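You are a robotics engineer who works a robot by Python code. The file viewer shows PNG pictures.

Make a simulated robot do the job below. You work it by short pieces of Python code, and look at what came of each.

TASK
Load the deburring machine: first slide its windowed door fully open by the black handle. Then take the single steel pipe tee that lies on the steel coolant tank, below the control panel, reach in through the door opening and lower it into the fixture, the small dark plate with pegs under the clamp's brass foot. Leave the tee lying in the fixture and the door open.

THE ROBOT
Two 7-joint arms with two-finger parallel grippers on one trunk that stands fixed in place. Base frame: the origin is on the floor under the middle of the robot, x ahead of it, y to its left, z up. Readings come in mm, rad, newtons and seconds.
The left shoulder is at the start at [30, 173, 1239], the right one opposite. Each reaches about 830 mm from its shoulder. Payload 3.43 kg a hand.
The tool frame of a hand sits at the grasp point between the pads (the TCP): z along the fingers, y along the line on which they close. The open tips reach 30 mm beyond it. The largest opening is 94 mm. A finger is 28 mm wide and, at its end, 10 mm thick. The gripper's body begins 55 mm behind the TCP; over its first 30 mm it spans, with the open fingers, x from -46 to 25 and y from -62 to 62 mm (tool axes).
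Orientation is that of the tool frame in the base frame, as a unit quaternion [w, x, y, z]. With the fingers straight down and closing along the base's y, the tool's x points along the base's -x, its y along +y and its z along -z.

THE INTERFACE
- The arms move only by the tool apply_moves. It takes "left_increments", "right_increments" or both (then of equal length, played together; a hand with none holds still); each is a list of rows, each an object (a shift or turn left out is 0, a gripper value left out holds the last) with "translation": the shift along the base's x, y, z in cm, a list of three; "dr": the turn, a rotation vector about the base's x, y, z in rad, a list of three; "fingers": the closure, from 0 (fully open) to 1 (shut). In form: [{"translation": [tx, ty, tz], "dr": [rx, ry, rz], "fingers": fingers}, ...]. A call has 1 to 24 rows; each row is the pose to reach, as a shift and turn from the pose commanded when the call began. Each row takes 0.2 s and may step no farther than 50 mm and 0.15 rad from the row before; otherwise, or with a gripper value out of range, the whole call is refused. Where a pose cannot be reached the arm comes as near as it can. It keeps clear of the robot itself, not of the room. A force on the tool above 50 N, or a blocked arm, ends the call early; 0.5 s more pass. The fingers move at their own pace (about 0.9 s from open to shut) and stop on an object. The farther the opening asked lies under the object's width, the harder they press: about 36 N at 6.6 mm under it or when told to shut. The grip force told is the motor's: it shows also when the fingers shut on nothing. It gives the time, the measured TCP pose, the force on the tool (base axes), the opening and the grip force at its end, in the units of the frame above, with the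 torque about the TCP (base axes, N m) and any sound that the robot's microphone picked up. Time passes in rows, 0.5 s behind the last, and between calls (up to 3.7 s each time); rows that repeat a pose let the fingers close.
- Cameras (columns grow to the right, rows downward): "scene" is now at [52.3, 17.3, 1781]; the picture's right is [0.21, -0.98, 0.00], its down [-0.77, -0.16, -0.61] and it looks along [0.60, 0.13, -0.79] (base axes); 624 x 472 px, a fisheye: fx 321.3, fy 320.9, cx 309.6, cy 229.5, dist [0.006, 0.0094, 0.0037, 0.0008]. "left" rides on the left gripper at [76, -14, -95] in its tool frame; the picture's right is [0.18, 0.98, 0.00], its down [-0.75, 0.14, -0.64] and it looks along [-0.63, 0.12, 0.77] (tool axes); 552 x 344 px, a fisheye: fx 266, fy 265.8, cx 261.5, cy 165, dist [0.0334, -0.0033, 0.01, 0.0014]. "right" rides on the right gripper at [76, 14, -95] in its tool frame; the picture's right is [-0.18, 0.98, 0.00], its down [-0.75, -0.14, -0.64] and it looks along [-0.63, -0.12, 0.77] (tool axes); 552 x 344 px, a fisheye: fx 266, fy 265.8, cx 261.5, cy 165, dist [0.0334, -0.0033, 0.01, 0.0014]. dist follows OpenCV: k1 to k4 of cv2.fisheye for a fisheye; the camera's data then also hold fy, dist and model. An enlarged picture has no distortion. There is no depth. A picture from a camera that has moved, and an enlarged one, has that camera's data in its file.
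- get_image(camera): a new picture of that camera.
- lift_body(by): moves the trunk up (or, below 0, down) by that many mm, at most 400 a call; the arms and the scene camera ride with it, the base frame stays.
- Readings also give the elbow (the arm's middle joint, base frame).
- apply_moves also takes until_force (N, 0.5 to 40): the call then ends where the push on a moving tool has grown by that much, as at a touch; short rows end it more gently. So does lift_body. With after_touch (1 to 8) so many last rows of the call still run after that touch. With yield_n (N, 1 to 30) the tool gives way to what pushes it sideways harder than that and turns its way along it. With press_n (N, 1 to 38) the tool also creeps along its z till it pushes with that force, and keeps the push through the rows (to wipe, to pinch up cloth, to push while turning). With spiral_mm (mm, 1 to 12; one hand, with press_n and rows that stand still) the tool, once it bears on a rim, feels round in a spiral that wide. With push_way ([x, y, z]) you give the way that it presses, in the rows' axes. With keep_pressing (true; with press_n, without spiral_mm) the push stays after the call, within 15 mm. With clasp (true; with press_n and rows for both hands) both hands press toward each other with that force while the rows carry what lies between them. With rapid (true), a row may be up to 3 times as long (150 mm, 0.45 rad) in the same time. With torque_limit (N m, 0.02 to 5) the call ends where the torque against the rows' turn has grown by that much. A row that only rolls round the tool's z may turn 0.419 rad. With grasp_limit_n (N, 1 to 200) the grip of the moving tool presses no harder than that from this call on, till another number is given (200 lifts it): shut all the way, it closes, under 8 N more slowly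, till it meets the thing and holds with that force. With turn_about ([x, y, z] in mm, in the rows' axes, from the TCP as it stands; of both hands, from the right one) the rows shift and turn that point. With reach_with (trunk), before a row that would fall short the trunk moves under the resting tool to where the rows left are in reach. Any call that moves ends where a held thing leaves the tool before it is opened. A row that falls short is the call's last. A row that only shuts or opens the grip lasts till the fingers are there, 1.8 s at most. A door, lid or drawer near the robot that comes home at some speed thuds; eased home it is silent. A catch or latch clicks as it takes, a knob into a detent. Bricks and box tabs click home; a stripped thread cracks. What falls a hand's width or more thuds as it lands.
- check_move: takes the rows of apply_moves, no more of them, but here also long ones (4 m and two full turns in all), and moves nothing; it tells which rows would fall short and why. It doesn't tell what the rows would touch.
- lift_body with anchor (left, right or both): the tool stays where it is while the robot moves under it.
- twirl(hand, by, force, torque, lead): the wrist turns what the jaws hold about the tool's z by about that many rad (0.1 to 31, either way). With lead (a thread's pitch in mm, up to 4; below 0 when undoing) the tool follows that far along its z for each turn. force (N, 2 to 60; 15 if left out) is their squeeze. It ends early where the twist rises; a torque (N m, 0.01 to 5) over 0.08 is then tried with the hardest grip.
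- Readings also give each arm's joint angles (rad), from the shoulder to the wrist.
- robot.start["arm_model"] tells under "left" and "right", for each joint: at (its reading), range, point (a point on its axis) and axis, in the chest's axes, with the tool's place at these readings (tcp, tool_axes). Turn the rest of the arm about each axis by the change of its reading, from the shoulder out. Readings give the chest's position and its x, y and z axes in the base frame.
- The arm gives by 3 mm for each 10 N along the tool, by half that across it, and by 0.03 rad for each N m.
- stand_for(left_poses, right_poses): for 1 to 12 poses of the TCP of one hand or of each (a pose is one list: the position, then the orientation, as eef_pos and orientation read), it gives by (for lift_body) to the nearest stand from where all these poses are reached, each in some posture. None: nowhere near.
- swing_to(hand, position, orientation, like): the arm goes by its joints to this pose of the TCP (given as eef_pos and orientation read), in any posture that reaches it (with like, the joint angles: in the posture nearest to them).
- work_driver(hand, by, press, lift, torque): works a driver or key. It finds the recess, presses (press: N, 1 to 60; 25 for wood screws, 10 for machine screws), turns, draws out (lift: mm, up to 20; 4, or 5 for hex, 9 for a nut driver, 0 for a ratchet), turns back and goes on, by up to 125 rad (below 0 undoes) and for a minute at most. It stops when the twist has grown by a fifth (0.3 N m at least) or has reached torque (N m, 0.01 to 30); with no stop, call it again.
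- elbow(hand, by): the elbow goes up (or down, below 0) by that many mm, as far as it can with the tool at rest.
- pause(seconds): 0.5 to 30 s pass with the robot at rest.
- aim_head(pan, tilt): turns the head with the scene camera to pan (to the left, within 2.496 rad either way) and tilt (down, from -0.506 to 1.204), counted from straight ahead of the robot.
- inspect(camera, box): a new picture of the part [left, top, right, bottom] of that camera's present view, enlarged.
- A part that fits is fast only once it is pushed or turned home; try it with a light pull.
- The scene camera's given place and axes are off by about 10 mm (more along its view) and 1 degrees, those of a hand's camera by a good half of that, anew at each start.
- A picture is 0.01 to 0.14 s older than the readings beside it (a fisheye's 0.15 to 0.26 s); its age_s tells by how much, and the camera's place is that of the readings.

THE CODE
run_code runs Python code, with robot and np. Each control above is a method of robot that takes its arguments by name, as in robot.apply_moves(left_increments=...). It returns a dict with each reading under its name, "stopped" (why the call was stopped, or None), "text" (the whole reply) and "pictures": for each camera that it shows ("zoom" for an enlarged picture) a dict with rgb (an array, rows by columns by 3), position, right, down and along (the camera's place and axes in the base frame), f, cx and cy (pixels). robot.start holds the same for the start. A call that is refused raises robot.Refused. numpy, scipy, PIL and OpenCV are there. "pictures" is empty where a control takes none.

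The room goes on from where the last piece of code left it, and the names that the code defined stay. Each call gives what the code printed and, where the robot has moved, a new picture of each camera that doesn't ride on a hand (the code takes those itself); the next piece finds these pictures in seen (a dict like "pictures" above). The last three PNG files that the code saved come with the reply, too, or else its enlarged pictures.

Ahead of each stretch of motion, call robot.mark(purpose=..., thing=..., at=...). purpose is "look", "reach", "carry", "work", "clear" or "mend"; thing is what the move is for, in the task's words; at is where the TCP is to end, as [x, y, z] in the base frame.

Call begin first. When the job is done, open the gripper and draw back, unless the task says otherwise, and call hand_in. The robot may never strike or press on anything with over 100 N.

Request:
begin()

```text
The code runs in /workdir/runs/start0.
time_s: 0.0
left_eef_pos: [376.6, 173.6, 1318.7]
left_orientation: [0.0, 0.0, 1.0, 0.001]
left_force: [0.6, 0.2, 0.7]
left_moment: [0.04, -0.02, 0.01]
left_gripper_width: 94.1
left_gripper_force: 0.0
left_joint angles: [-0.464, 0.094, -0.204, 1.765, -0.325, 1.389, 0.335]
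left_elbow: [90.0, 261.4, 1542.5]
right_eef_pos: [457.0, -329.4, 1205.3]
right_orientation: [0.0, 0.0, 1.0, 0.0]
right_force: [0.5, 0.3, 0.2]
right_moment: [0.0, 0.02, 0.0]
right_gripper_width: 93.8
right_gripper_force: 0.1
right_joint angles: [0.304, 0.358, 0.131, 1.592, -0.426, 1.162, -0.017]
right_elbow: [170.6, -309.0, 1498.5]
trunk travel left (down, up): [-356.0, 54.0]
chest position: [-0.9, 0.2, 1240.1]
chest axes: [[1.0, 0.0, 0.0], [0.0, 1.0, 0.0], [0.0, 0.0, 1.0]]
head pan, tilt: [0.208, 0.913]
at 0 s; pictures: scene
```

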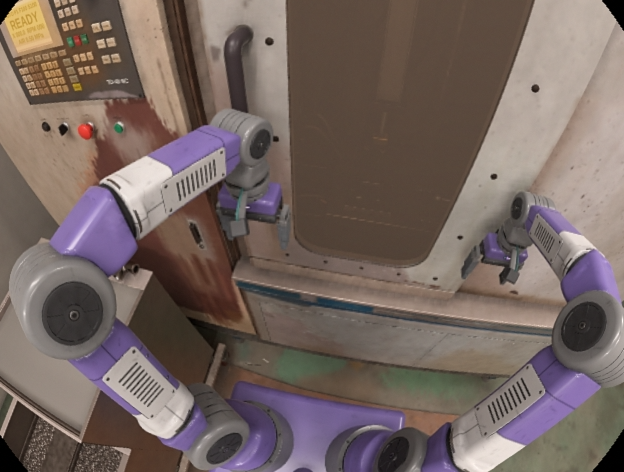

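```python
import json, cv2
from PIL import Image
print(robot.start.keys())
print(robot.start['text'])
print(json.dumps(robot.start['arm_model'],default=lambda o:o.tolist()))
print({k:v for k,v in robot.start['pictures']['scene'].items() if k!='rgb'})
def save(p,name,s=1):
    im=Image.fromarray(np.asarray(p['rgb']).astype('uint8'))
    if s!=1: im=im.resize((int(im.width*s),int(im.height*s)),Image.LANCZOS)
    im.save(name)
P0={}
for c in ['scene','left','right']:
    r=robot.get_image(camera=c); P0[c]=r['pictures'][c]; save(P0[c],c+'0.png',2)
    print({k:v for k,v in P0[c].items() if k!='rgb'})
print([a for a in dir(robot) if not a.startswith('_')])
```

```text
dict_keys(['stopped', 'text', 'time_s', 'left_eef_pos', 'left_orientation', 'left_force', 'left_moment', 'left_gripper_width', 'left_gripper_force', 'left_joint angles', 'left_elbow', 'right_eef_pos', 'right_orientation', 'right_force', 'right_moment', 'right_gripper_width', 'right_gripper_force', 'right_joint angles', 'right_elbow', 'trunk travel left (down, up)', 'chest position', 'chest axes', 'head pan, tilt', 'pictures', 'arm_model'])
time_s: 0.0
left_eef_pos: [376.6, 173.6, 1318.7]
left_orientation: [0.0, 0.0, 1.0, 0.001]
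left_force: [0.6, 0.2, 0.7]
left_moment: [0.04, -0.02, 0.01]
left_gripper_width: 94.1
left_gripper_force: 0.0
left_joint angles: [-0.464, 0.094, -0.204, 1.765, -0.325, 1.389, 0.335]
left_elbow: [90.0, 261.4, 1542.5]
right_eef_pos: [457.0, -329.4, 1205.3]
right_orientation: [0.0, 0.0, 1.0, 0.0]
right_force: [0.5, 0.3, 0.2]
right_moment: [0.0, 0.02, 0.0]
right_gripper_width: 93.8
right_gripper_force: 0.1
right_joint angles: [0.304, 0.358, 0.131, 1.592, -0.426, 1.162, -0.017]
right_elbow: [170.6, -309.0, 1498.5]
trunk travel left (down, up): [-356.0, 54.0]
chest position: [-0.9, 0.2, 1240.1]
chest axes: [[1.0, 0.0, 0.0], [0.0, 1.0, 0.0], [0.0, 0.0, 1.0]]
head pan, tilt: [0.208, 0.913]
{"left": {"at": [-0.46426, 0.09338, -0.20438, 1.76453, -0.32446, 1.38841, 0.3358], "range": [[-2.25147, 2.25147], [-1.46608, 2.05949], [-2.56563, 2.56563], [0.03491, 2.56563], [-2.86234, 2.86234], [-2.00713, 2.00713], [-3.00197, 3.00197]], "point": [[30.0, 119.2, -148.5], [30.0, 173.4, 0.0], [38.1, 202.7, 91.9], [91.0, 261.3, 306.2], [189.0, 239.1, 322.0], [376.9, 173.5, 285.4], [376.9, 173.5, 215.4]], "axis": [[0.0, 0.3429, 0.9394], [0.4478, 0.8399, -0.3066], [-0.0834, -0.3022, -0.9496], [0.2578, 0.9139, -0.3135], [-0.9286, 0.324, 0.1812], [0.3295, 0.9442, 0.0], [-0.0002, 0.0001, 1.0]], "slides": [false, false, false, false, false, false, false], "tcp": [376.9, 173.5, 80.4], "tool_axes": [[-1.0, -0.0001, -0.0002], [-0.0001, 1.0, -0.0001], [0.0002, -0.0001, -1.0]]}, "right": {"at": [0.30456, 0.35849, 0.1316, 1.59174, -0.42656, 1.16274, -0.0171], "range": [[-2.25147, 2.25147], [-1.46608, 2.05949], [-2.56563, 2.56563], [0.03491, 2.56563], [-2.86234, 2.86234], [-2.00713, 2.00713], [-3.00197, 3.00197]], "point": [[30.0, -119.2, -148.5], [30.0, -173.4, 0.0], [62.4, -214.1, 81.6], [170.8, -309.7, 258.5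], [270.7, -326.1, 250.4], [456.4, -329.3, 170.1], [456.4, -329.3, 100.1]], "axis": [[0.0, 0.3429, -0.9394], [0.2998, 0.8962, 0.3271], [0.3348, -0.4199, 0.8436], [0.18, 0.9072, 0.3802], [0.9178, -0.0158, -0.3969], [0.0174, 0.9998, 0.0005], [0.0, 0.0005, -1.0]], "slides": [false, false, false, false, false, false, false], "tcp": [456.4, -329.2, -34.9], "tool_axes": [[-1.0, 0.0003, 0.0], [0.0003, 1.0, 0.0005], [0.0, 0.0005, -1.0]]}}
{'position': array([  52.3,   17.3, 1781. ]), 'right': array([ 0.2065, -0.9784,  0.    ]), 'down': array([-0.7738, -0.1633, -0.612 ]), 'along': array([ 0.5988,  0.1264, -0.7908]), 'f': 321.3, 'cx': 309.6, 'cy': 229.5, 'fy': 320.9, 'dist': array([0.006 , 0.0094, 0.0037, 0.0008]), 'model': 'fisheye', 'age_s': 0.245}
{'position': array([  52.3,   17.3, 1781. ]), 'right': array([ 0.2065, -0.9784,  0.    ]), 'down': array([-0.7738, -0.1633, -0.612 ]), 'along': array([ 0.5988,  0.1264, -0.7908]), 'f': 321.3, 'cx': 309.6, 'cy': 229.5, 'fy': 320.9, 'dist': array([0.006 , 0.0094, 0.0037, 0.0008]), 'model': 'fisheye', 'age_s': 0.245}
{'position': array([ 301.8,  159.6, 1414.1]), 'right': array([-0.1846,  0.9828,  0.0011]), 'down': array([0.7533, 0.1408, 0.6425]), 'along': array([ 0.6313,  0.1194, -0.7663]), 'f': 266.0, 'cx': 261.5, 'cy': 165.0, 'fy': 265.8, 'dist': array([ 0.0334, -0.0033,  0.01  ,  0.0014]), 'model': 'fisheye', 'age_s': 0.198}
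{'position': array([ 380.1, -316.1, 1297.6]), 'right': array([0.185 , 0.9828, 0.0012]), 'down': array([ 0.7527, -0.1424,  0.6428]), 'along': array([ 0.6319, -0.1181, -0.7661]), 'f': 266.0, 'cx': 261.5, 'cy': 165.0, 'fy': 265.8, 'dist': array([ 0.0334, -0.0033,  0.01  ,  0.0014]), 'model': 'fisheye', 'age_s': 0.163}
['Refused', 'start']
at 0 s; pictures: scene0.png, left0.png, right0.png
```

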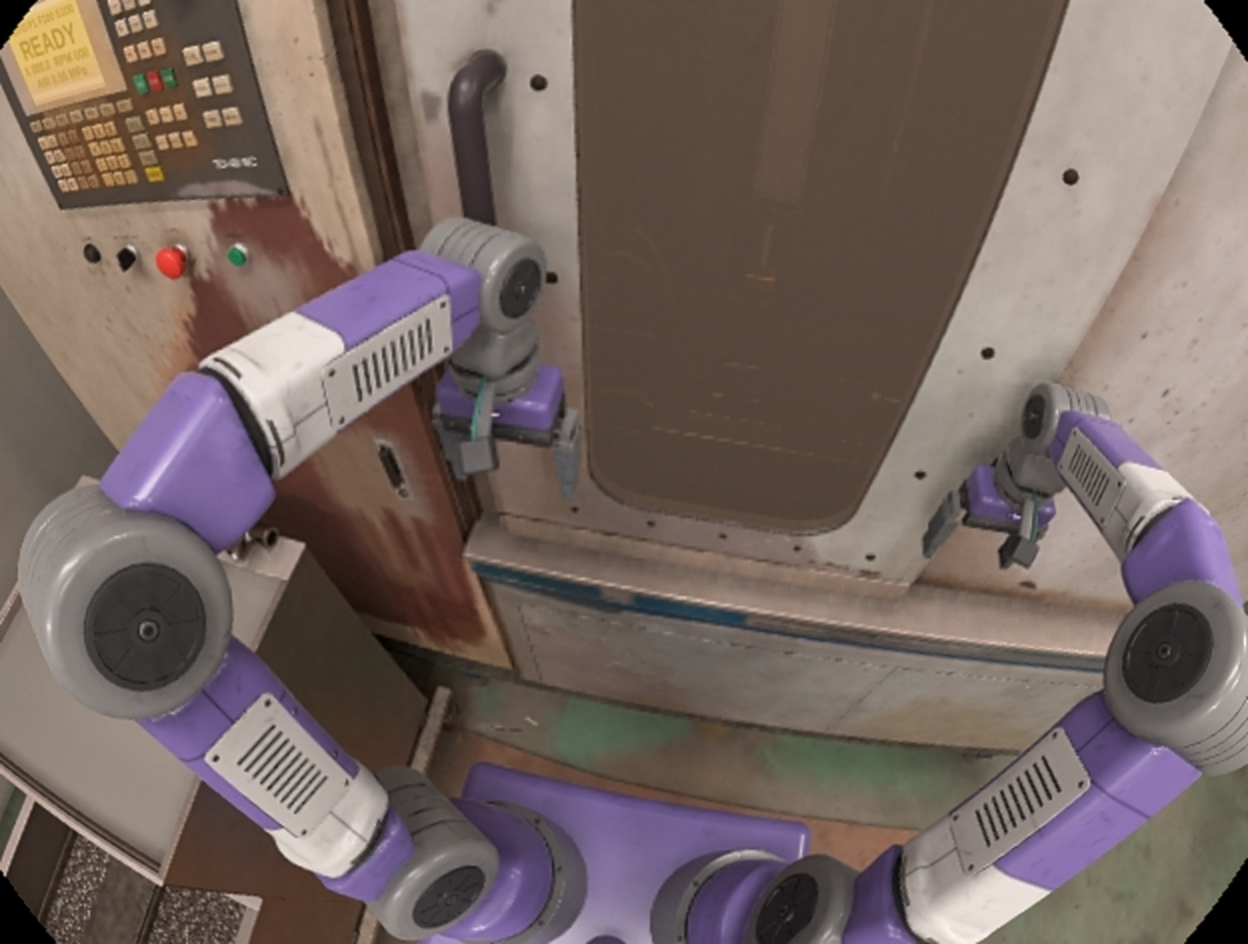

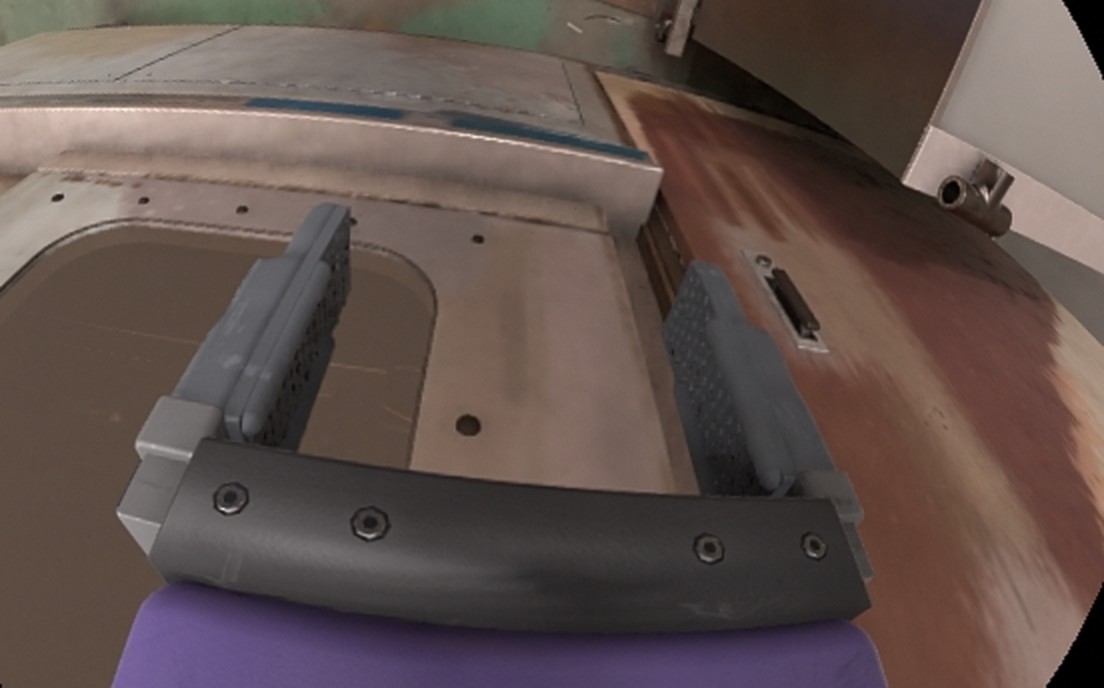

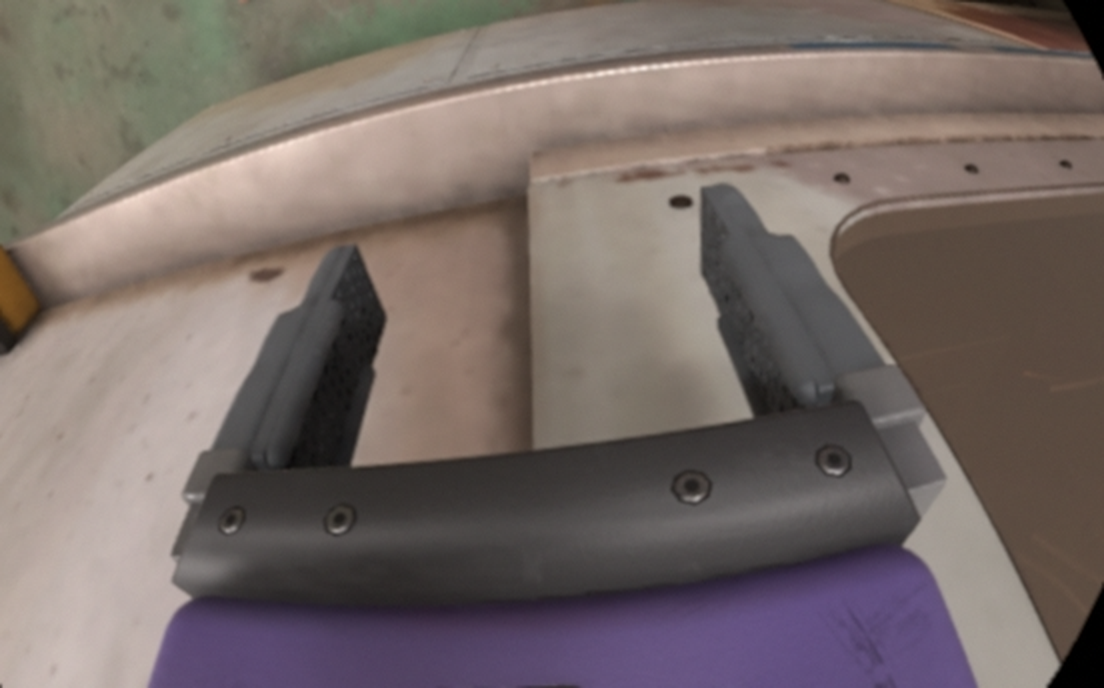

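```python
from scipy.spatial.transform import Rotation as Rot
np.set_printoptions(precision=3,suppress=True,linewidth=160)
def ray(p,u,v):
    x=(u-p['cx'])/p['f']; y=(v-p['cy'])/p.get('fy',p['f'])
    if p.get('model')=='fisheye':
        td=np.hypot(x,y); k=p['dist']; t=td
        for _ in range(30):
            t=td/(1+k[0]*t**2+k[1]*t**4+k[2]*t**6+k[3]*t**8)
        s=np.sin(t)/max(td,1e-9); d=np.array([x*s,y*s,np.cos(t)])
    else:
        d=np.array([x,y,1.]); d/=np.linalg.norm(d)
    D=d[0]*np.array(p['right'])+d[1]*np.array(p['down'])+d[2]*np.array(p['along'])
    return np.array(p['position'],float),D/np.linalg.norm(D)
def proj(p,X):
    d=np.array(X,float)-p['position']; x,y,z=d@p['right'],d@p['down'],d@p['along']
    if p.get('model')=='fisheye':
        r=np.hypot(x,y); t=np.arctan2(r,z); k=p['dist']; td=t*(1+k[0]*t**2+k[1]*t**4+k[2]*t**6+k[3]*t**8)
        a,b=x/r*td,y/r*td
    else: a,b=x/z,y/z
    return np.array([p['cx']+p['f']*a,p['cy']+p.get('fy',p['f'])*b])
def tri(rs):
    A=np.zeros((3,3));b=np.zeros(3)
    for o,d in rs:
        M=np.eye(3)-np.outer(d,d);A+=M;b+=M@o
    X=np.linalg.solve(A,b)
    return X,[round(float(np.linalg.norm(np.cross(X-o,d))),1) for o,d in rs]
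def hit(r,ax,val):
    o,d=r; return o+d*(val-o[ax])/d[ax]
def r2(p,u,v,s=2): return ray(p,(u+.5)/s-.5,(v+.5)/s-.5)
S,L,R=P0['scene'],P0['left'],P0['right']
sc=[(574,510),(651,524),(723,536),(796,548),(870,557)]
le=[(478,239),(353,221),(242,209),(144,200),(57,198)]
ri=[None,(1065,164),(971,168),(841,178),(680,201)]
for a,b,c in zip(sc,le,ri):
    rs=[r2(S,*a),r2(L,*b)]+([r2(R,*c)] if c else [])
    print(tri(rs), tri(rs[1:]) if c else '')
print('tee end',tri([r2(S,270,538),r2(L,952,190)]))
print('tank corner',tri([r2(S,305,543),r2(L,902,181)]))
print('sill corner',tri([r2(S,465,555),r2(L,662,171)]))
print('door corner',tri([r2(S,912,585),r2(R,530,182)]))
z=robot.inspect(camera='scene',box=[190,10,310,130]); Z1=z['pictures']['zoom']
z=robot.inspect(camera='scene',box=[90,240,170,310]); Z2=z['pictures']['zoom']
z=robot.inspect(camera='left',box=[445,60,525,130]); Z3=z['pictures']['zoom']
```

```text
(array([ 475.222,  163.632, 1110.518]), [4.4, 4.4]) 
(array([ 524.322,   64.058, 1026.288]), [8.4, 7.9, 3.6]) (array([ 524.157,   57.538, 1028.565]), [3.3, 3.3])
(array([ 523.831,  -37.353, 1027.808]), [8.9, 8.2, 4.7]) (array([ 523.633,  -43.828, 1030.089]), [3.9, 3.9])
(array([ 524.778, -142.037, 1026.841]), [9.9, 8.4, 5.6]) (array([ 524.495, -148.564, 1029.562]), [4.1, 4.1])
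(array([ 524.565, -247.985, 1035.104]), [9.6, 8.1, 6.4]) (array([ 524.73 , -253.574, 1037.512]), [4.9, 4.9])
tee end (array([390.595, 662.455, 965.426]), [5.8, 5.8])
tank corner (array([408.857, 610.509, 940.786]), [6.7, 6.7])
sill corner (array([487.333, 355.369, 887.364]), [8.6, 8.6])
door corner (array([ 537.832, -339.751,  944.017]), [1.8, 1.8])
at 0 s; pictures: 005_zoom.png, 006_zoom.png, 007_zoom.png
```

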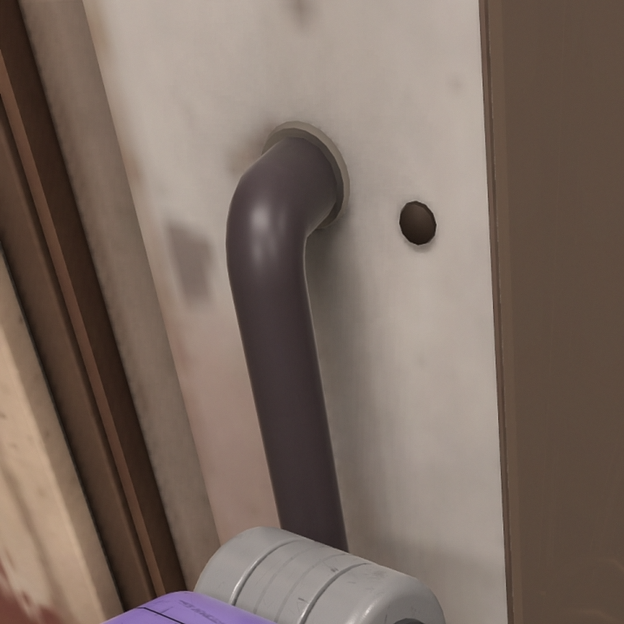

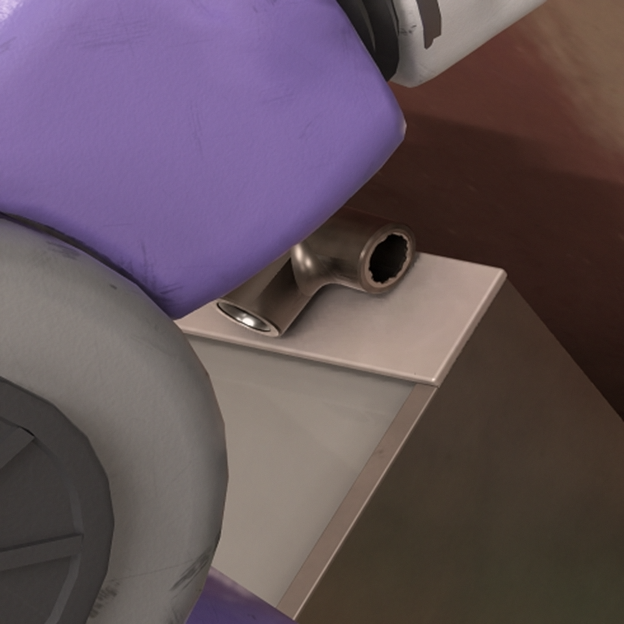

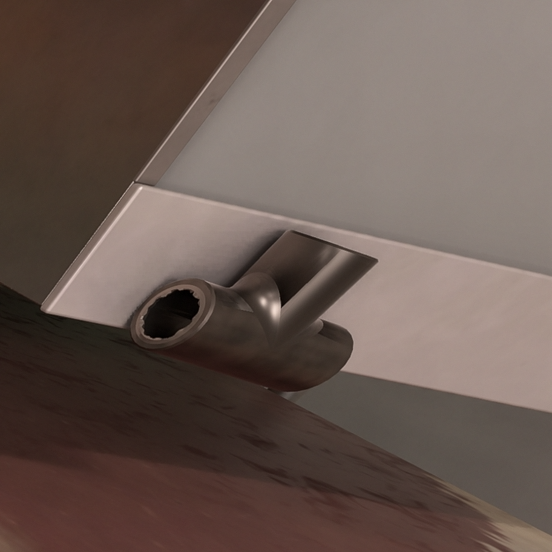

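```python
print({k:v for k,v in Z1.items() if k!='rgb'})
print('mount',hit(ray(Z1,305,175),0,526))
for x in (460,470,480,490):
    print(x,[hit(ray(Z1,u,v),0,x) for u,v in [(227,250),(304,250),(247,380),(322,380),(278,520),(343,520)]])
for nm,uv in dict(r1=(539,82),r2=(551,278),r3=(1071,177),r4=(988,353),r5=(920,475),dl=(395,20),dl2=(497,512),dr=(912,585),dr2=(1230,60),wl=(574,20),wl2=(588,450),wr=(1064,20),wr2=(862,500)).items():
    print(nm,hit(r2(S,*uv),0,525))
print('L rivets',hit(r2(L,468,425),0,525),hit(r2(L,478,239),0,525),'edge',hit(r2(L,608,233),0,525),hit(r2(L,668,470),0,525))
print('R edge',hit(r2(R,530,182),0,525),hit(r2(R,532,440),0,525), 'stop',hit(r2(R,42,310),0,545),hit(r2(R,42,310),2,940))
z=robot.inspect(camera='scene',box=[290,80,470,260]); Z4=z['pictures']['zoom']
a=Z4['rgb'].astype(float); m=np.median(a.reshape(-1,3),0); Image.fromarray(np.clip((a-m)*6+110,0,255).astype('uint8')).save('win.png')
z=robot.inspect(camera='right',box=[0,70,130,200]); Z5=z['pictures']['zoom']; save(Z5,'stop.png')
z=robot.inspect(camera='scene',box=[200,130,330,290]); Z6=z['pictures']['zoom']; save(Z6,'z6.png')
```

```text
{'position': array([  52.3,   17.3, 1781. ]), 'right': array([ 0.206, -0.978,  0.   ]), 'down': array([-0.774, -0.163, -0.612]), 'along': array([ 0.599,  0.126, -0.791]), 'f': 1164.9, 'cx': 582.4, 'cy': 997.0, 'age_s': 0.245}
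mount [ 526.    222.5  1625.81]
460 [array([ 460.   ,  226.529, 1623.629]), array([ 460.   ,  198.582, 1625.683]), array([ 460.   ,  229.74 , 1580.564]), array([ 460.   ,  200.122, 1583.333]), array([ 460.   ,  229.708, 1525.411]), array([ 460.   ,  201.415, 1528.783])]
470 [array([ 470.   ,  231.661, 1619.769]), array([ 470.   ,  203.029, 1621.873]), array([ 470.   ,  234.951, 1575.648]), array([ 470.   ,  204.607, 1578.484]), array([ 470.   ,  234.917, 1519.142]), array([ 470.   ,  205.931, 1522.597])]
480 [array([ 480.   ,  236.793, 1615.909]), array([ 480.   ,  207.475, 1618.064]), array([ 480.   ,  240.161, 1570.732]), array([ 480.   ,  209.091, 1573.636]), array([ 480.   ,  240.127, 1512.873]), array([ 480.   ,  210.447, 1516.411])]
490 [array([ 490.   ,  241.925, 1612.049]), array([ 490.   ,  211.922, 1614.254]), array([ 490.   ,  245.372, 1565.815]), array([ 490.   ,  213.575, 1568.788]), array([ 490.   ,  245.337, 1506.604]), array([ 490.   ,  214.963, 1510.224])]
r1 [ 525.     180.504 1614.802]
r2 [ 525.     183.495 1419.904]
r3 [ 525.    -240.875 1610.92 ]
r4 [ 525.    -240.146 1417.408]
r5 [ 525.    -239.336 1222.393]
dl [ 525.     296.96  1671.966]
dl2 [525.    306.263 976.681]
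dr [ 525.    -328.622  969.337]
dr2 [ 525.    -332.129 1747.289]
wl [ 525.     150.752 1666.279]
wl2 [ 525.     156.83  1165.194]
wr [ 525.    -191.296 1727.302]
wr2 [ 525.    -186.989 1156.515]
L rivets [ 525.     171.207 1229.42 ] [ 525.     163.879 1034.327] edge [525.    281.677 984.899] [ 525.     283.77  1246.506]
R edge [ 525.    -338.607  968.982] [ 525.    -340.234 1181.974] stop [ 545.    -896.127  940.168] [ 545.078 -896.4    940.   ]
at 0 s; pictures: win.png, stop.png, z6.png
```

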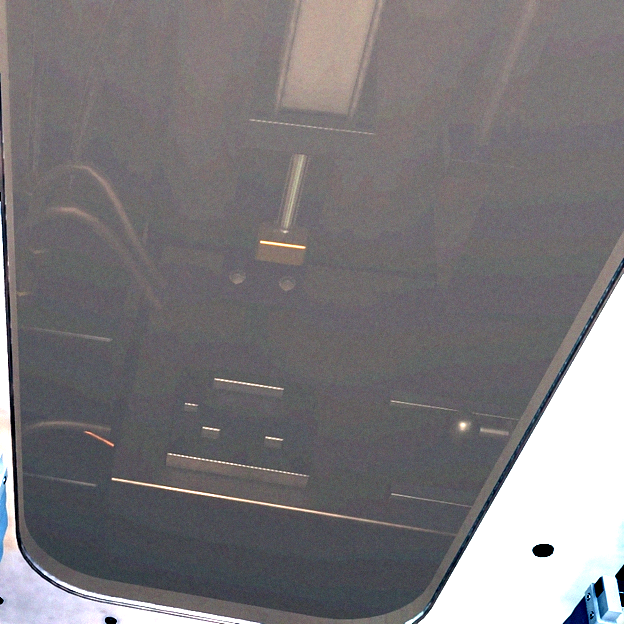

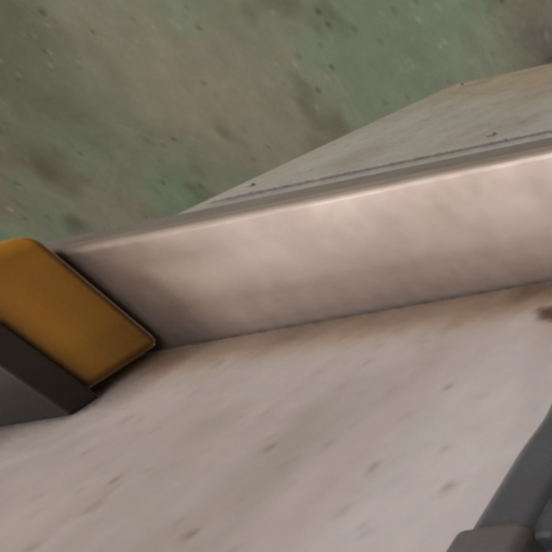

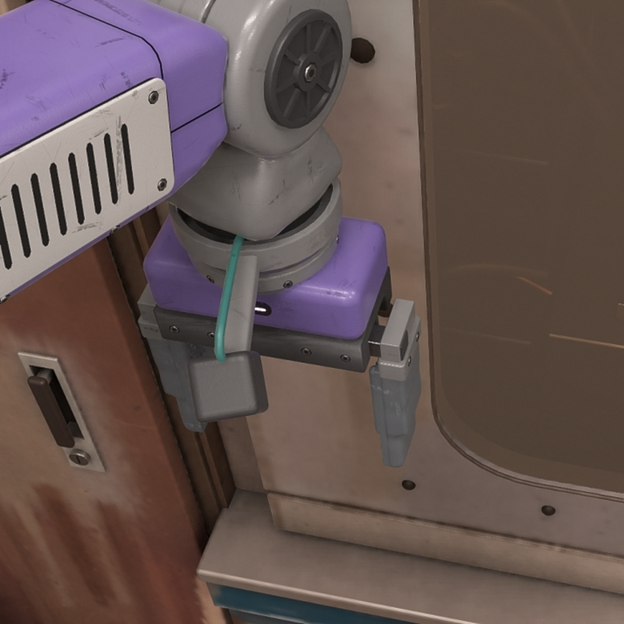

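```python
print('run end',tri([ray(Z2,388,259),ray(Z3,172,314)]))
print('branch end',tri([ray(Z2,247,317),ray(Z3,332,245)]))
print('plate corner far',tri([ray(Z2,505,270),ray(Z3,43,311)]))
print('plate corner near',tri([ray(Z2,436,382),ray(Z3,136,184)]))
print('keyhole',tri([ray(Z6,80,457),r2(L,765,261)]))
for nm,uv in dict(estop=(172,263),green=(237,256),pan1=(290,193),pan2=(62,208)).items(): print(nm,hit(r2(S,*uv),0,520))
AM=robot.start['arm_model']
def fk(side,q,chest=(0,0,1239.)):
    m=AM[side]; Rr=np.eye(3); t=np.zeros(3); pts=[]
    for i in range(7):
        p=np.array(m['point'][i]); a=np.array(m['axis'][i]); a=a/np.linalg.norm(a)
        pts.append(Rr@p+t+chest)
        Ri=Rot.from_rotvec(a*(q[i]-m['at'][i])).as_matrix()
        t=t+Rr@(p-Ri@p); Rr=Rr@Ri
    return Rr@np.array(m['tcp'])+t+chest, Rr@np.array(m['tool_axes']).T, np.array(pts)
from scipy.optimize import least_squares
def ik(side,p,Rm,q0,chest=(0,0,1239.),w=0.5):
    rg=np.array(AM[side]['range']); q0=np.clip(q0,rg[:,0]+1e-3,rg[:,1]-1e-3)
    def f(q):
        a,b,_=fk(side,q,chest); return np.r_[a-p,300*Rot.from_matrix(b@Rm.T).as_rotvec(),w*(q-q0)]
    s=least_squares(f,q0,bounds=(rg[:,0],rg[:,1])); return s.x,np.linalg.norm(s.fun[:6])
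for e in (0.035,0.2,0.4,0.6,1.0,2.0,2.56):
    q=np.array(AM['left']['at']);q[3]=e;pts=fk('left',q)[2];print(e,np.linalg.norm(pts[5]-pts[1]))
def q2R(q): return Rot.from_quat([q[1],q[2],q[3],q[0]])
def R2q(r):
    x=r.as_quat(); return [float(x[3]),float(x[0]),float(x[1]),float(x[2])]
DOWN=q2R([0,0,1,0])
def ori(pitch=0,yaw=0,roll=0):
    # pitch: fingers swing from down toward +x (deg); yaw about base z; roll about tool z
    return Rot.from_euler('z',yaw,degrees=True)*Rot.from_euler('y',-pitch,degrees=True)*DOWN*Rot.from_euler('z',roll,degrees=True)
o,d=ray(Z4,240,420); print([hit((o,d),0,x) for x in (650,700,750)])
o,d=ray(Z4,281,262); print([hit((o,d),0,x) for x in (650,700,750)])
```

```text
run end (array([390.783, 657.142, 968.899]), [2.5, 2.5])
branch end (array([340.953, 704.47 , 975.104]), [3.0, 3.0])
plate corner far (array([410.65 , 612.899, 937.226]), [3.3, 3.3])
plate corner near (array([336.867, 605.043, 945.94 ]), [5.0, 5.0])
keyhole (array([551.906, 490.771, 925.634]), [1.4, 1.4])
estop [ 520.     693.348 1414.903]
green [ 520.     567.212 1426.992]
pan1 [ 520.     452.975 1509.413]
pan2 [ 520.     880.708 1511.294]
0.035 621.2487839847231
0.2 624.0928684221242
0.4 621.8578150888561
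0.6 613.4191480727161
1.0 578.3313804483146
2.0 395.2995685488919
2.56 246.9100269906381
[array([ 650.   ,  -14.496, 1182.173]), array([ 700.   ,  -17.156, 1132.078]), array([ 750.   ,  -19.816, 1081.984])]
[array([ 650.   ,  -19.874, 1348.546]), array([ 700.   ,  -22.983, 1312.37 ]), array([ 750.   ,  -26.093, 1276.194])]
at 0 s; pictures: none, as the robot has not moved
```

```python
from scipy.spatial.transform import Slerp
from scipy.interpolate import CubicSpline, PchipInterpolator
last=robot.start
CMD={s:(np.array(last[s+'_eef_pos'],float),q2R(last[s+'_orientation'])) for s in ('left','right')}
def ease(n,a=0.25):
    t=np.linspace(0,1,2001); v=np.minimum(1,np.minimum(t,1-t)/a); v=0.5-0.5*np.cos(np.pi*v); v=v+0.03
    s=np.cumsum(v); s=(s-s[0])/(s[-1]-s[0]); return np.interp(np.arange(1,n+1)/n,t,s)
def bez(P,s):
    P=[np.array(p,float) for p in P]
    while len(P)>1: P=[(1-s)*a+s*b for a,b in zip(P[:-1],P[1:])]
    return P[0]
def path(side,ctrl,R1=None,n=12,f=None,a=0.25,rs=(0,1),start=None):
    p0,R0=start or CMD[side]; R1=R0 if R1 is None else R1
    uu=np.linspace(0,1,401); pts=np.array([bez([p0]+list(ctrl),u) for u in uu])
    l=np.r_[0,np.cumsum(np.linalg.norm(np.diff(pts,axis=0),axis=1)+1e-9)]; l/=l[-1]
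    rv=(R1*R0.inv()).as_rotvec(); out=[]
    for s in ease(n,a):
        p=np.array([np.interp(s,l,pts[:,k]) for k in range(3)])
        sr=np.clip((s-rs[0])/(rs[1]-rs[0]),0,1)
        out.append((p,Rot.from_rotvec(rv*sr)*R0,f))
    return out
def rows(side,ps):
    p0,R0=CMD[side]; out=[]
    for p,Rr,f in ps:
        r={'translation':[float(x) for x in (p-p0)/10],'dr':[float(x) for x in (Rr*R0.inv()).as_rotvec()]}
        if f is not None: r['fingers']=float(f)
        out.append(r)
    return out
def steps(side,ps):
    a=[CMD[side]]+[(p,r) for p,r,_ in ps]
    return max(np.linalg.norm(x[0]-y[0]) for x,y in zip(a[:-1],a[1:])),max((x[1]*y[1].inv()).magnitude() for x,y in zip(a[:-1],a[1:]))
def go(left=None,right=None,**kw):
    global last
    args={}
    if left: args['left_increments']=rows('left',left)
    if right: args['right_increments']=rows('right',right)
    r=robot.apply_moves(**args,**kw); last=r
    for s,ps in (('left',left),('right',right)):
        if ps:
            CMD[s]=(ps[-1][0].copy(),ps[-1][1])
            if r['stopped'] or 'yield_n' in kw or 'press_n' in kw: CMD[s]=(np.array(r[s+'_eef_pos'],float),q2R(r[s+'_orientation']))
    print(r['text']); return r
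def sim(side,ps,every=3):
    q=np.array(last[side+'_joint angles']); ch=np.array(last['chest position'])
    for i,(p,Rr,_) in enumerate(ps):
        q,e=ik(side,p,Rr.as_matrix(),q,ch); pts=fk(side,q,ch)[2]
        if i%every==0 or i==len(ps)-1: print(i,p.round(),q.round(2),round(e,1),'elbow',pts[3].round(),'wrist',pts[5].round())
RH=ori(80,0)
pr=path('right',[(370,-300,1300),(340,120,1470),(385,212,1480)],RH,n=22,rs=(0,0.85))
pl=path('left',[(330,420,1300),(300,660,1120)],ori(30,0),n=16); pl+= [pl[-1]]*6
print(steps('right',pr),steps('left',pl))
ext=[(np.array([470,y,1465.]),RH,None) for y in np.arange(212,-400,-50)]
sim('right',pr+ext); sim('left',pl)
print(robot.check_move(left_increments=rows('left',pl),right_increments=rows('right',pr))['text'])
print(robot.check_move(left_increments=rows('left',pl[1::2]+[pl[-1]]*len(ext)),right_increments=rows('right',pr[1::2]+ext))['text'])
```

```text
(np.float64(38.157843897604266), 0.09859806003313598) (np.float64(44.42729086027105), 0.04321398901140301)
0 [ 456. -329. 1207.] [ 0.3   0.35  0.13  1.59 -0.43  1.16 -0.02] 0.0 elbow [ 169. -309. 1499.] wrist [ 454. -329. 1412.]
3 [ 428. -303. 1242.] [ 0.28  0.15  0.16  1.79 -0.41  1.04  0.03] 0.0 elbow [ 112. -298. 1528.] wrist [ 400. -303. 1445.]
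6 [ 395. -218. 1304.] [ 0.17 -0.14  0.3   2.07 -0.45  0.85  0.29] 0.0 elbow [  21. -273. 1549.] wrist [ 310. -218. 1491.]
9 [ 376. -118. 1357.] [ 0.14 -0.26  0.62  2.19 -0.67  0.73  0.78] 0.0 elbow [ -23. -256. 1549.] wrist [ 240. -118. 1511.]
12 [ 366.  -14. 1404.] [ 0.23 -0.13  1.13  2.16 -1.17  0.88  1.46] 0.0 elbow [   9. -248. 1555.] wrist [ 191.  -14. 1512.]
15 [ 365.   92. 1446.] [-0.32  0.39  1.05  2.   -1.73  1.51  1.81] 0.0 elbow [ 153. -204. 1538.] wrist [ 167.   92. 1498.]
18 [ 376.  187. 1475.] [-0.63  0.68  0.91  1.65 -1.93  1.66  1.7 ] 0.0 elbow [ 191. -112. 1515.] wrist [ 175.  187. 1511.]
21 [ 385.  212. 1480.] [-0.69  0.75  0.88  1.52 -1.96  1.66  1.65] 0.0 elbow [ 195.  -87. 1505.] wrist [ 183.  212. 1516.]
24 [ 470.  112. 1465.] [-0.33  0.56  0.89  1.74 -1.97  1.38  1.69] 0.0 elbow [ 200. -180. 1515.] wrist [ 268.  112. 1501.]
27 [ 470.  -38. 1465.] [ 0.06  0.06  0.83  2.07 -1.88  0.87  1.79] 0.0 elbow [  74. -261. 1549.] wrist [ 268.  -38. 1501.]
30 [ 470. -188. 1465.] [ 0.17 -0.26  0.39  2.17 -2.14  0.3   1.95] 0.0 elbow [ -18. -263. 1548.] wrist [ 268. -188. 1501.]
33 [ 470. -338. 1465.] [-0.39 -0.32 -0.5   2.02 -2.53  0.    2.02] 0.0 elbow [ -30. -322. 1522.] wrist [ 268. -338. 1501.]
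34 [ 470. -388. 1465.] [-0.56 -0.34 -0.75  1.92 -2.54 -0.1   1.94] 0.0 elbow [ -28. -341. 1512.] wrist [ 268. -388. 1501.]
0 [ 376.  177. 1318.] [-0.46  0.09 -0.21  1.77 -0.33  1.38  0.33] 0.0 elbow [  89.  263. 1546.] wrist [ 375.  177. 1523.]
3 [ 360.  263. 1307.] [-0.36 -0.06 -0.31  1.88 -0.39  1.27  0.14] 0.0 elbow [  45.  290. 1542.] wrist [ 342.  263. 1511.]
6 [ 339.  389. 1271.] [-0.22 -0.15 -0.58  1.93 -0.38  1.03 -0.26] 0.0 elbow [  14.  306. 1536.] wrist [ 294.  389. 1471.]
9 [ 320.  510. 1217.] [-0.    0.04 -0.89  1.82  0.12  0.81 -1.  ] 0.0 elbow [  64.  310. 1533.] wrist [ 250.  509. 1409.]
12 [ 305.  620. 1149.] [ 0.59  0.39 -0.73  1.56  0.78  0.91 -1.68] 0.0 elbow [ 139.  368. 1475.] wrist [ 211.  620. 1331.]
15 [ 300.  660. 1120.] [ 0.76  0.53 -0.67  1.41  0.91  0.98 -1.79] 0.0 elbow [ 149.  400. 1439.] wrist [ 198.  660. 1298.]
18 [ 300.  660. 1120.] [ 0.76  0.53 -0.67  1.41  0.91  0.98 -1.79] 0.0 elbow [ 149.  400. 1439.] wrist [ 198.  660. 1298.]
21 [ 300.  660. 1120.] [ 0.76  0.53 -0.67  1.41  0.91  0.98 -1.79] 0.0 elbow [ 149.  400. 1439.] wrist [ 198.  660. 1298.]
every row is in reach
every row is in reach
at 0 s; pictures: scene
```

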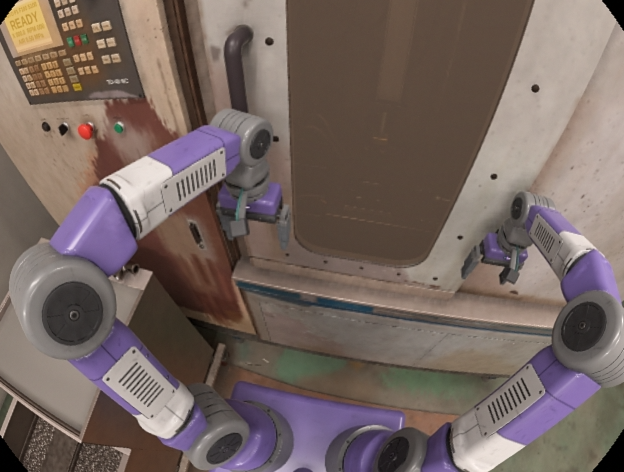

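```python
RH=ori(78,6)
pr=path('right',[(370,-300,1300),(340,110,1470),(388,203,1485)],RH,n=20,rs=(0,0.85),f=0.2)
pl=path('left',[(330,420,1300),(300,670,1110)],ori(30,0),n=16,f=0.2); pl+= [pl[-1]]*4
print(steps('right',pr),steps('left',pl))
robot.mark(purpose='reach',thing='black handle',at=[388,203,1485])
go(left=pl,right=pr)
P1={}
for c in ['scene','left','right']:
    r=robot.get_image(camera=c); P1[c]=r['pictures'][c]; save(P1[c],c+'1.png',2)
```

```text
(np.float64(41.583783661867606), 0.10600906467086627) (np.float64(45.5215474017122), 0.04321398901140301)
time_s: 5.2
left_eef_pos: [301.0, 670.7, 1111.7]
left_orientation: [0.258, -0.001, 0.966, -0.001]
left_force: [-1.0, 0.4, 0.1]
left_moment: [0.0, 0.0, 0.0]
left_gripper_width: 74.8
left_gripper_force: 0.1
left_joint angles: [0.766, 0.583, -0.709, 1.358, 0.958, 1.023, -1.803]
left_elbow: [156.7, 406.0, 1425.0]
right_eef_pos: [387.3, 203.7, 1484.0]
right_orientation: [0.629, -0.039, 0.775, 0.032]
right_force: [0.3, -0.9, 0.0]
right_moment: [0.01, 0.0, 0.01]
right_gripper_width: 75.0
right_gripper_force: 0.1
right_joint angles: [-0.843, 0.555, 0.538, 1.593, -1.737, 1.349, 1.674]
right_elbow: [150.0, -114.8, 1534.9]
left joints allow a turn about the tool's z of: [1.222, -4.887]
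right joints allow a turn about the tool's z of: [1.396, -4.538]
trunk travel left (down, up): [-356.0, 54.0]
chest position: [-0.9, 0.2, 1240.1]
chest axes: [[1.0, 0.0, 0.0], [0.0, 1.0, 0.0], [0.0, 0.0, 1.0]]
head pan, tilt: [0.208, 0.913]
at 5 s; pictures: scene, scene1.png, left1.png, right1.png
```

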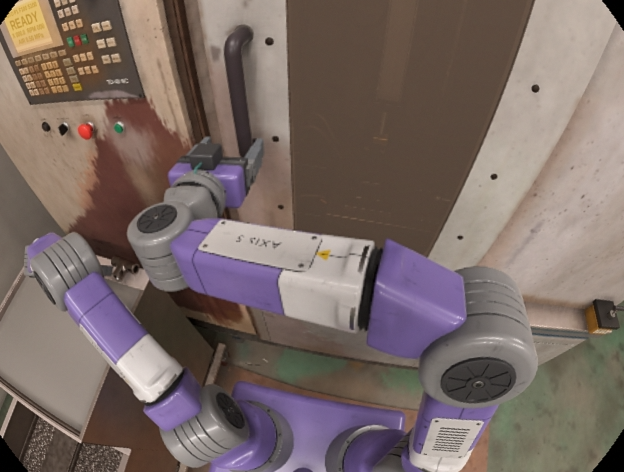

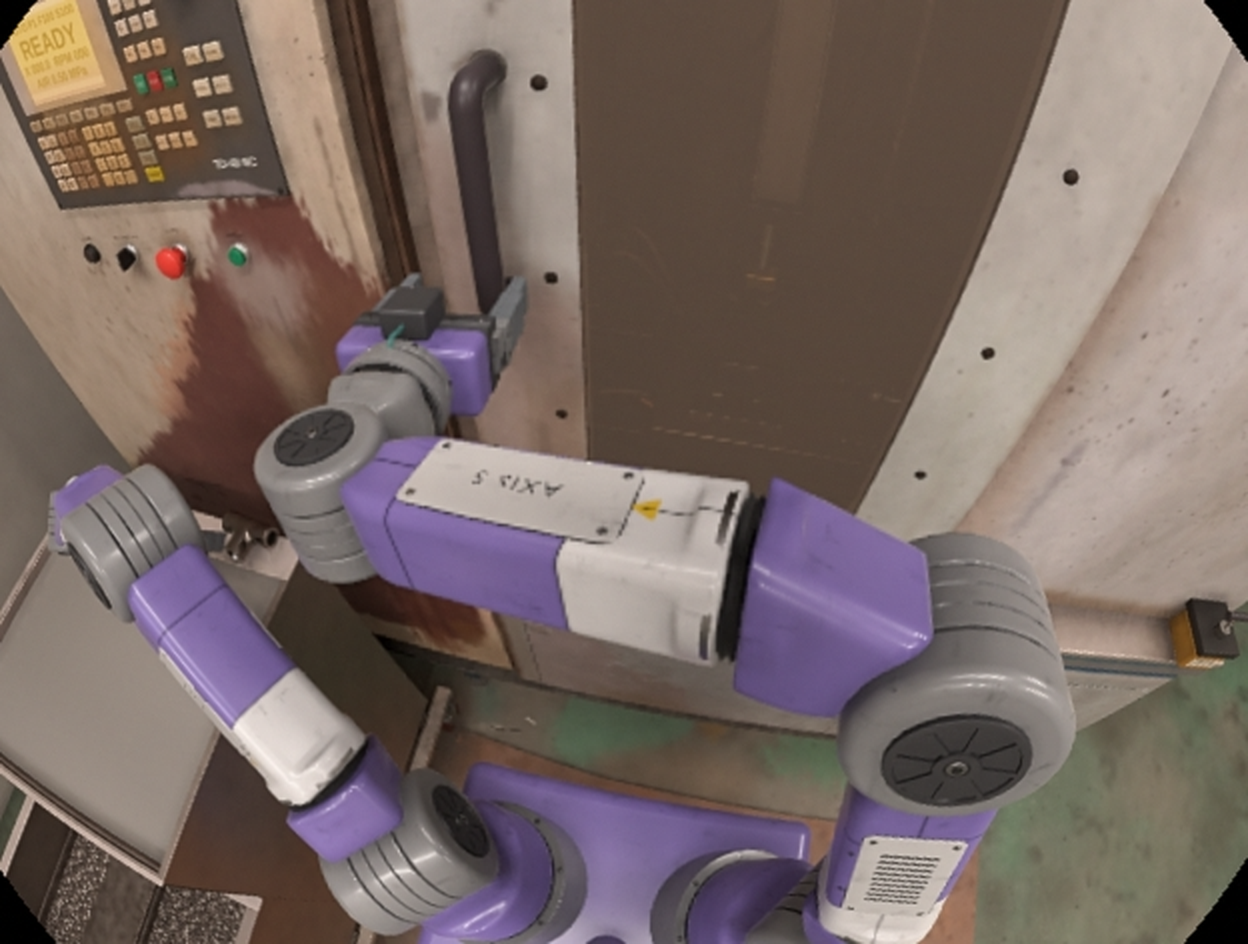

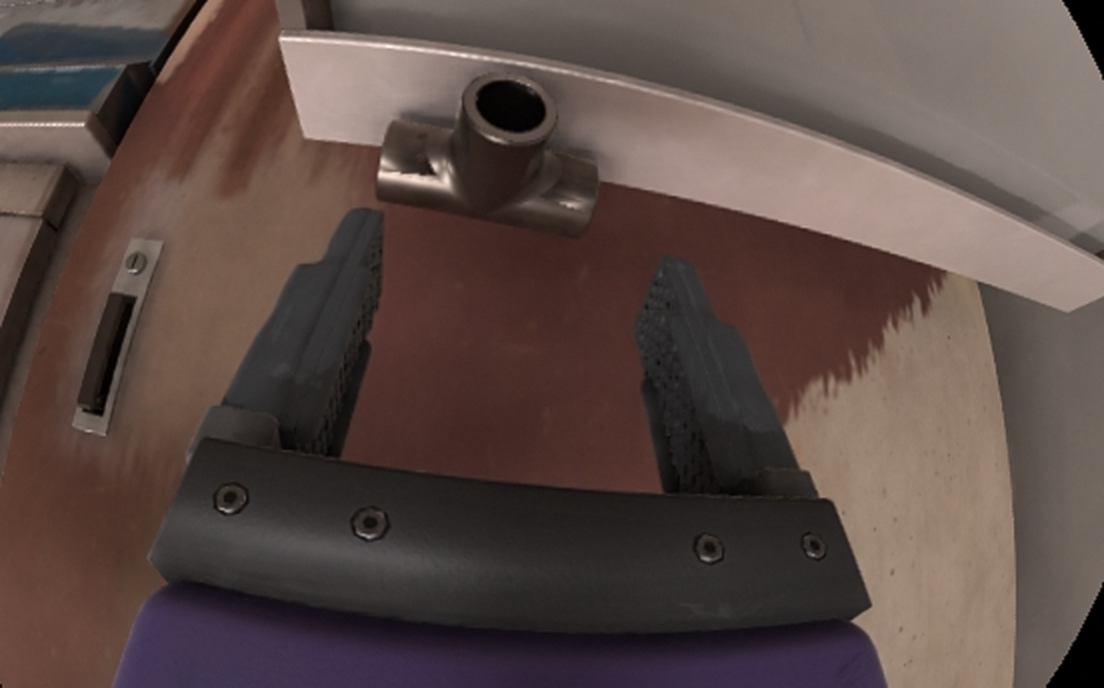

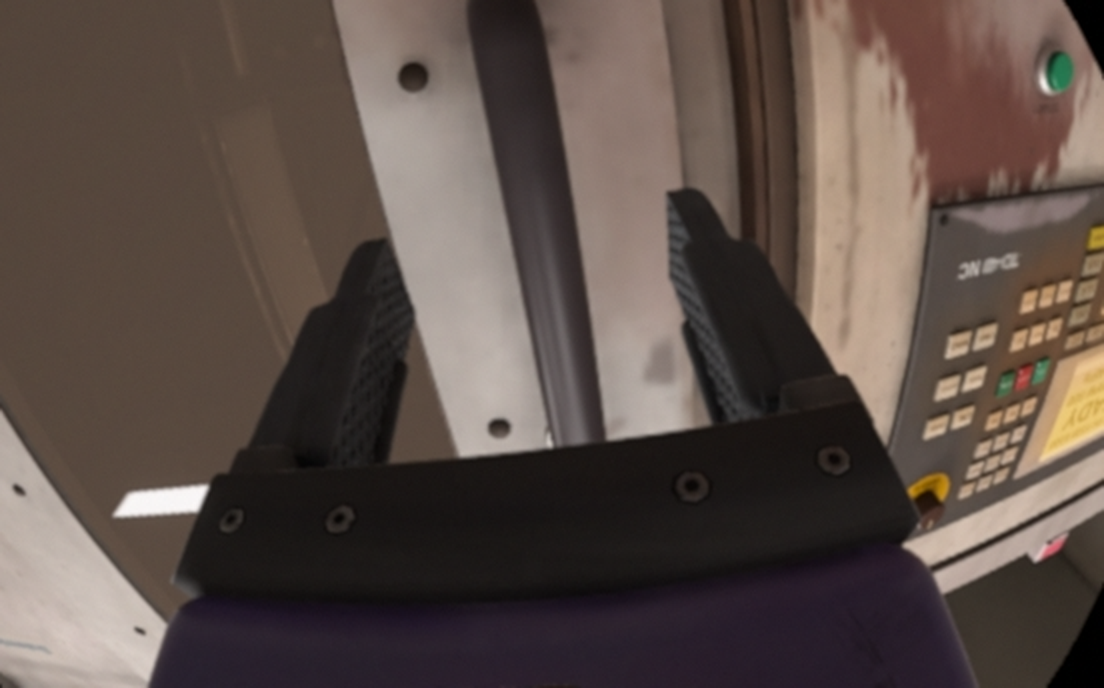

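```python
R1=P1['right'];L1=P1['left']
print('r1',tri([r2(S,539,82),r2(R1,499,428)]),hit(r2(R1,499,428),0,525))
print('r2',tri([r2(S,551,278),r2(R1,413,77)]),hit(r2(R1,413,77),0,525))
print('green',tri([r2(S,237,256),r2(R1,1061,73)]))
print('key',tri([ray(Z6,80,457),r2(L,765,261),r2(L1,136,262)]))
for x in (460,470,480):
    print(x,[hit(r2(R1,u,v),0,x).round(1) for u,v in [(480,100),(556,100),(512,250),(581,250),(543,400),(601,400)]])
z=robot.inspect(camera='right',box=[160,0,390,230]); Z7=z['pictures']['zoom']
z=robot.inspect(camera='left',box=[170,0,320,150]); Z8=z['pictures']['zoom']
z=robot.inspect(camera='scene',box=[85,230,165,310]); Z9=z['pictures']['zoom']
```

```text
r1 (array([ 520.572,  175.307, 1615.104]), [3.8, 3.8]) [ 525.     171.359 1616.471]
r2 (array([ 516.421,  176.786, 1423.417]), [4.7, 4.7]) [ 525.     171.653 1420.56 ]
green (array([ 500.727,  543.708, 1442.049]), [0.6, 0.6])
key (array([ 495.187,  426.953, 1029.4  ]), [7.5, 7.3, 0.8])
460 [array([ 460. ,  200.5, 1435. ]), array([ 460. ,  225.4, 1439.7]), array([ 460. ,  200.9, 1489.7]), array([ 460. ,  225.7, 1494.6]), array([ 460. ,  201.2, 1556.8]), array([ 460. ,  225.4, 1562.6])]
470 [array([ 470. ,  200.2, 1435.4]), array([ 470. ,  226.5, 1440.4]), array([ 470. ,  200.7, 1493. ]), array([ 470. ,  226.8, 1498.3]), array([ 470. ,  201. , 1563.8]), array([ 470. ,  226.5, 1569.9])]
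480 [array([ 480. ,  200. , 1435.8]), array([ 480. ,  227.7, 1441. ]), array([ 480. ,  200.5, 1496.4]), array([ 480. ,  228. , 1501.9]), array([ 480. ,  200.8, 1570.9]), array([ 480. ,  227.6, 1577.2])]
at 5 s; pictures: 019_zoom.png, 020_zoom.png, 021_zoom.png
```

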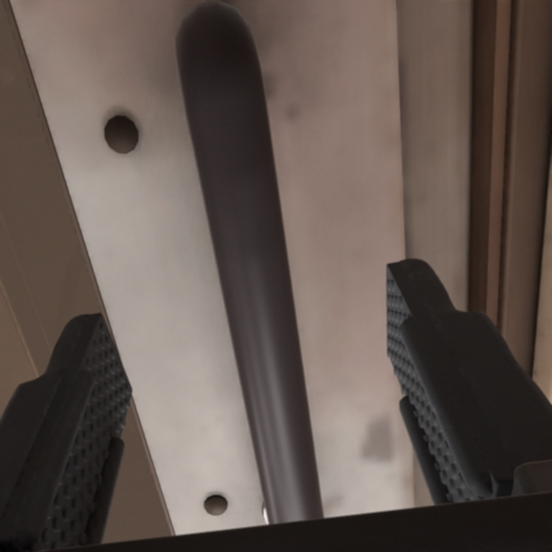

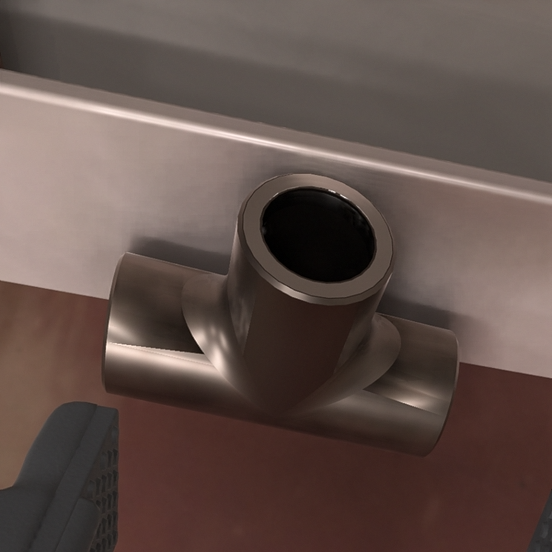

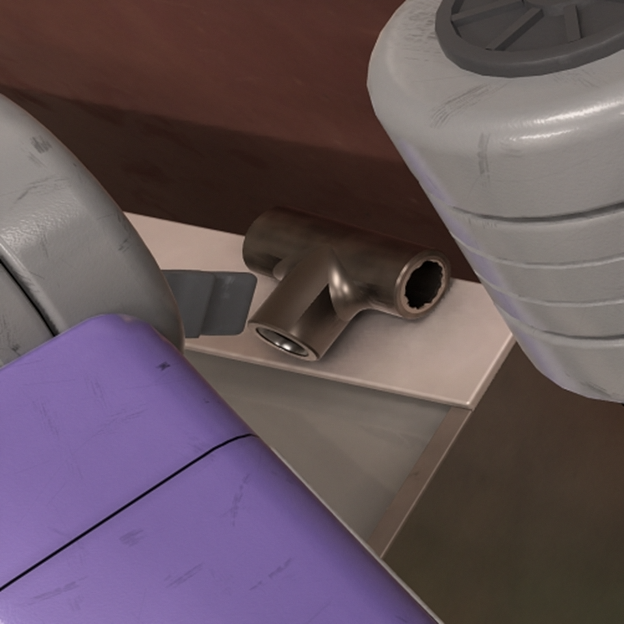

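```python
robot.mark(purpose='reach',thing='black handle',at=[471,213,1485])
ps=path('right',[(471,213,1485)],None,n=6,f=0.25,a=0.4)
ps+=[(ps[-1][0],ps[-1][1],1.0)]
go(right=ps)
r=robot.get_image(camera='right'); R2=r['pictures']['right']; save(R2,'right2.png',2)
z=robot.inspect(camera='scene',box=[180,50,310,180]); save(z['pictures']['zoom'],'z.png')
```

```text
time_s: 7.8
left_eef_pos: [301.0, 670.6, 1111.8]
left_orientation: [0.258, -0.001, 0.966, -0.001]
left_force: [0.7, -0.2, -0.7]
left_moment: [-0.02, -0.02, 0.0]
left_gripper_width: 74.8
left_gripper_force: 0.1
left_joint angles: [0.766, 0.583, -0.709, 1.358, 0.958, 1.023, -1.801]
left_elbow: [155.9, 406.6, 1426.5]
right_eef_pos: [469.8, 211.9, 1482.9]
right_orientation: [0.629, -0.041, 0.776, 0.033]
right_force: [-0.6, 0.6, 1.2]
right_moment: [-0.01, 0.0, 0.02]
right_gripper_width: 31.2
right_gripper_force: 35.6
right_joint angles: [-0.773, 0.675, 0.478, 1.379, -1.791, 1.201, 1.566]
right_elbow: [180.2, -93.4, 1515.1]
right joints allow a turn about the tool's z of: [1.396, -4.538]
trunk travel left (down, up): [-356.0, 54.0]
chest position: [-0.9, 0.2, 1240.1]
chest axes: [[1.0, 0.0, 0.0], [0.0, 1.0, 0.0], [0.0, 0.0, 1.0]]
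head pan, tilt: [0.208, 0.913]
at 8 s; pictures: scene, right2.png, z.png
```

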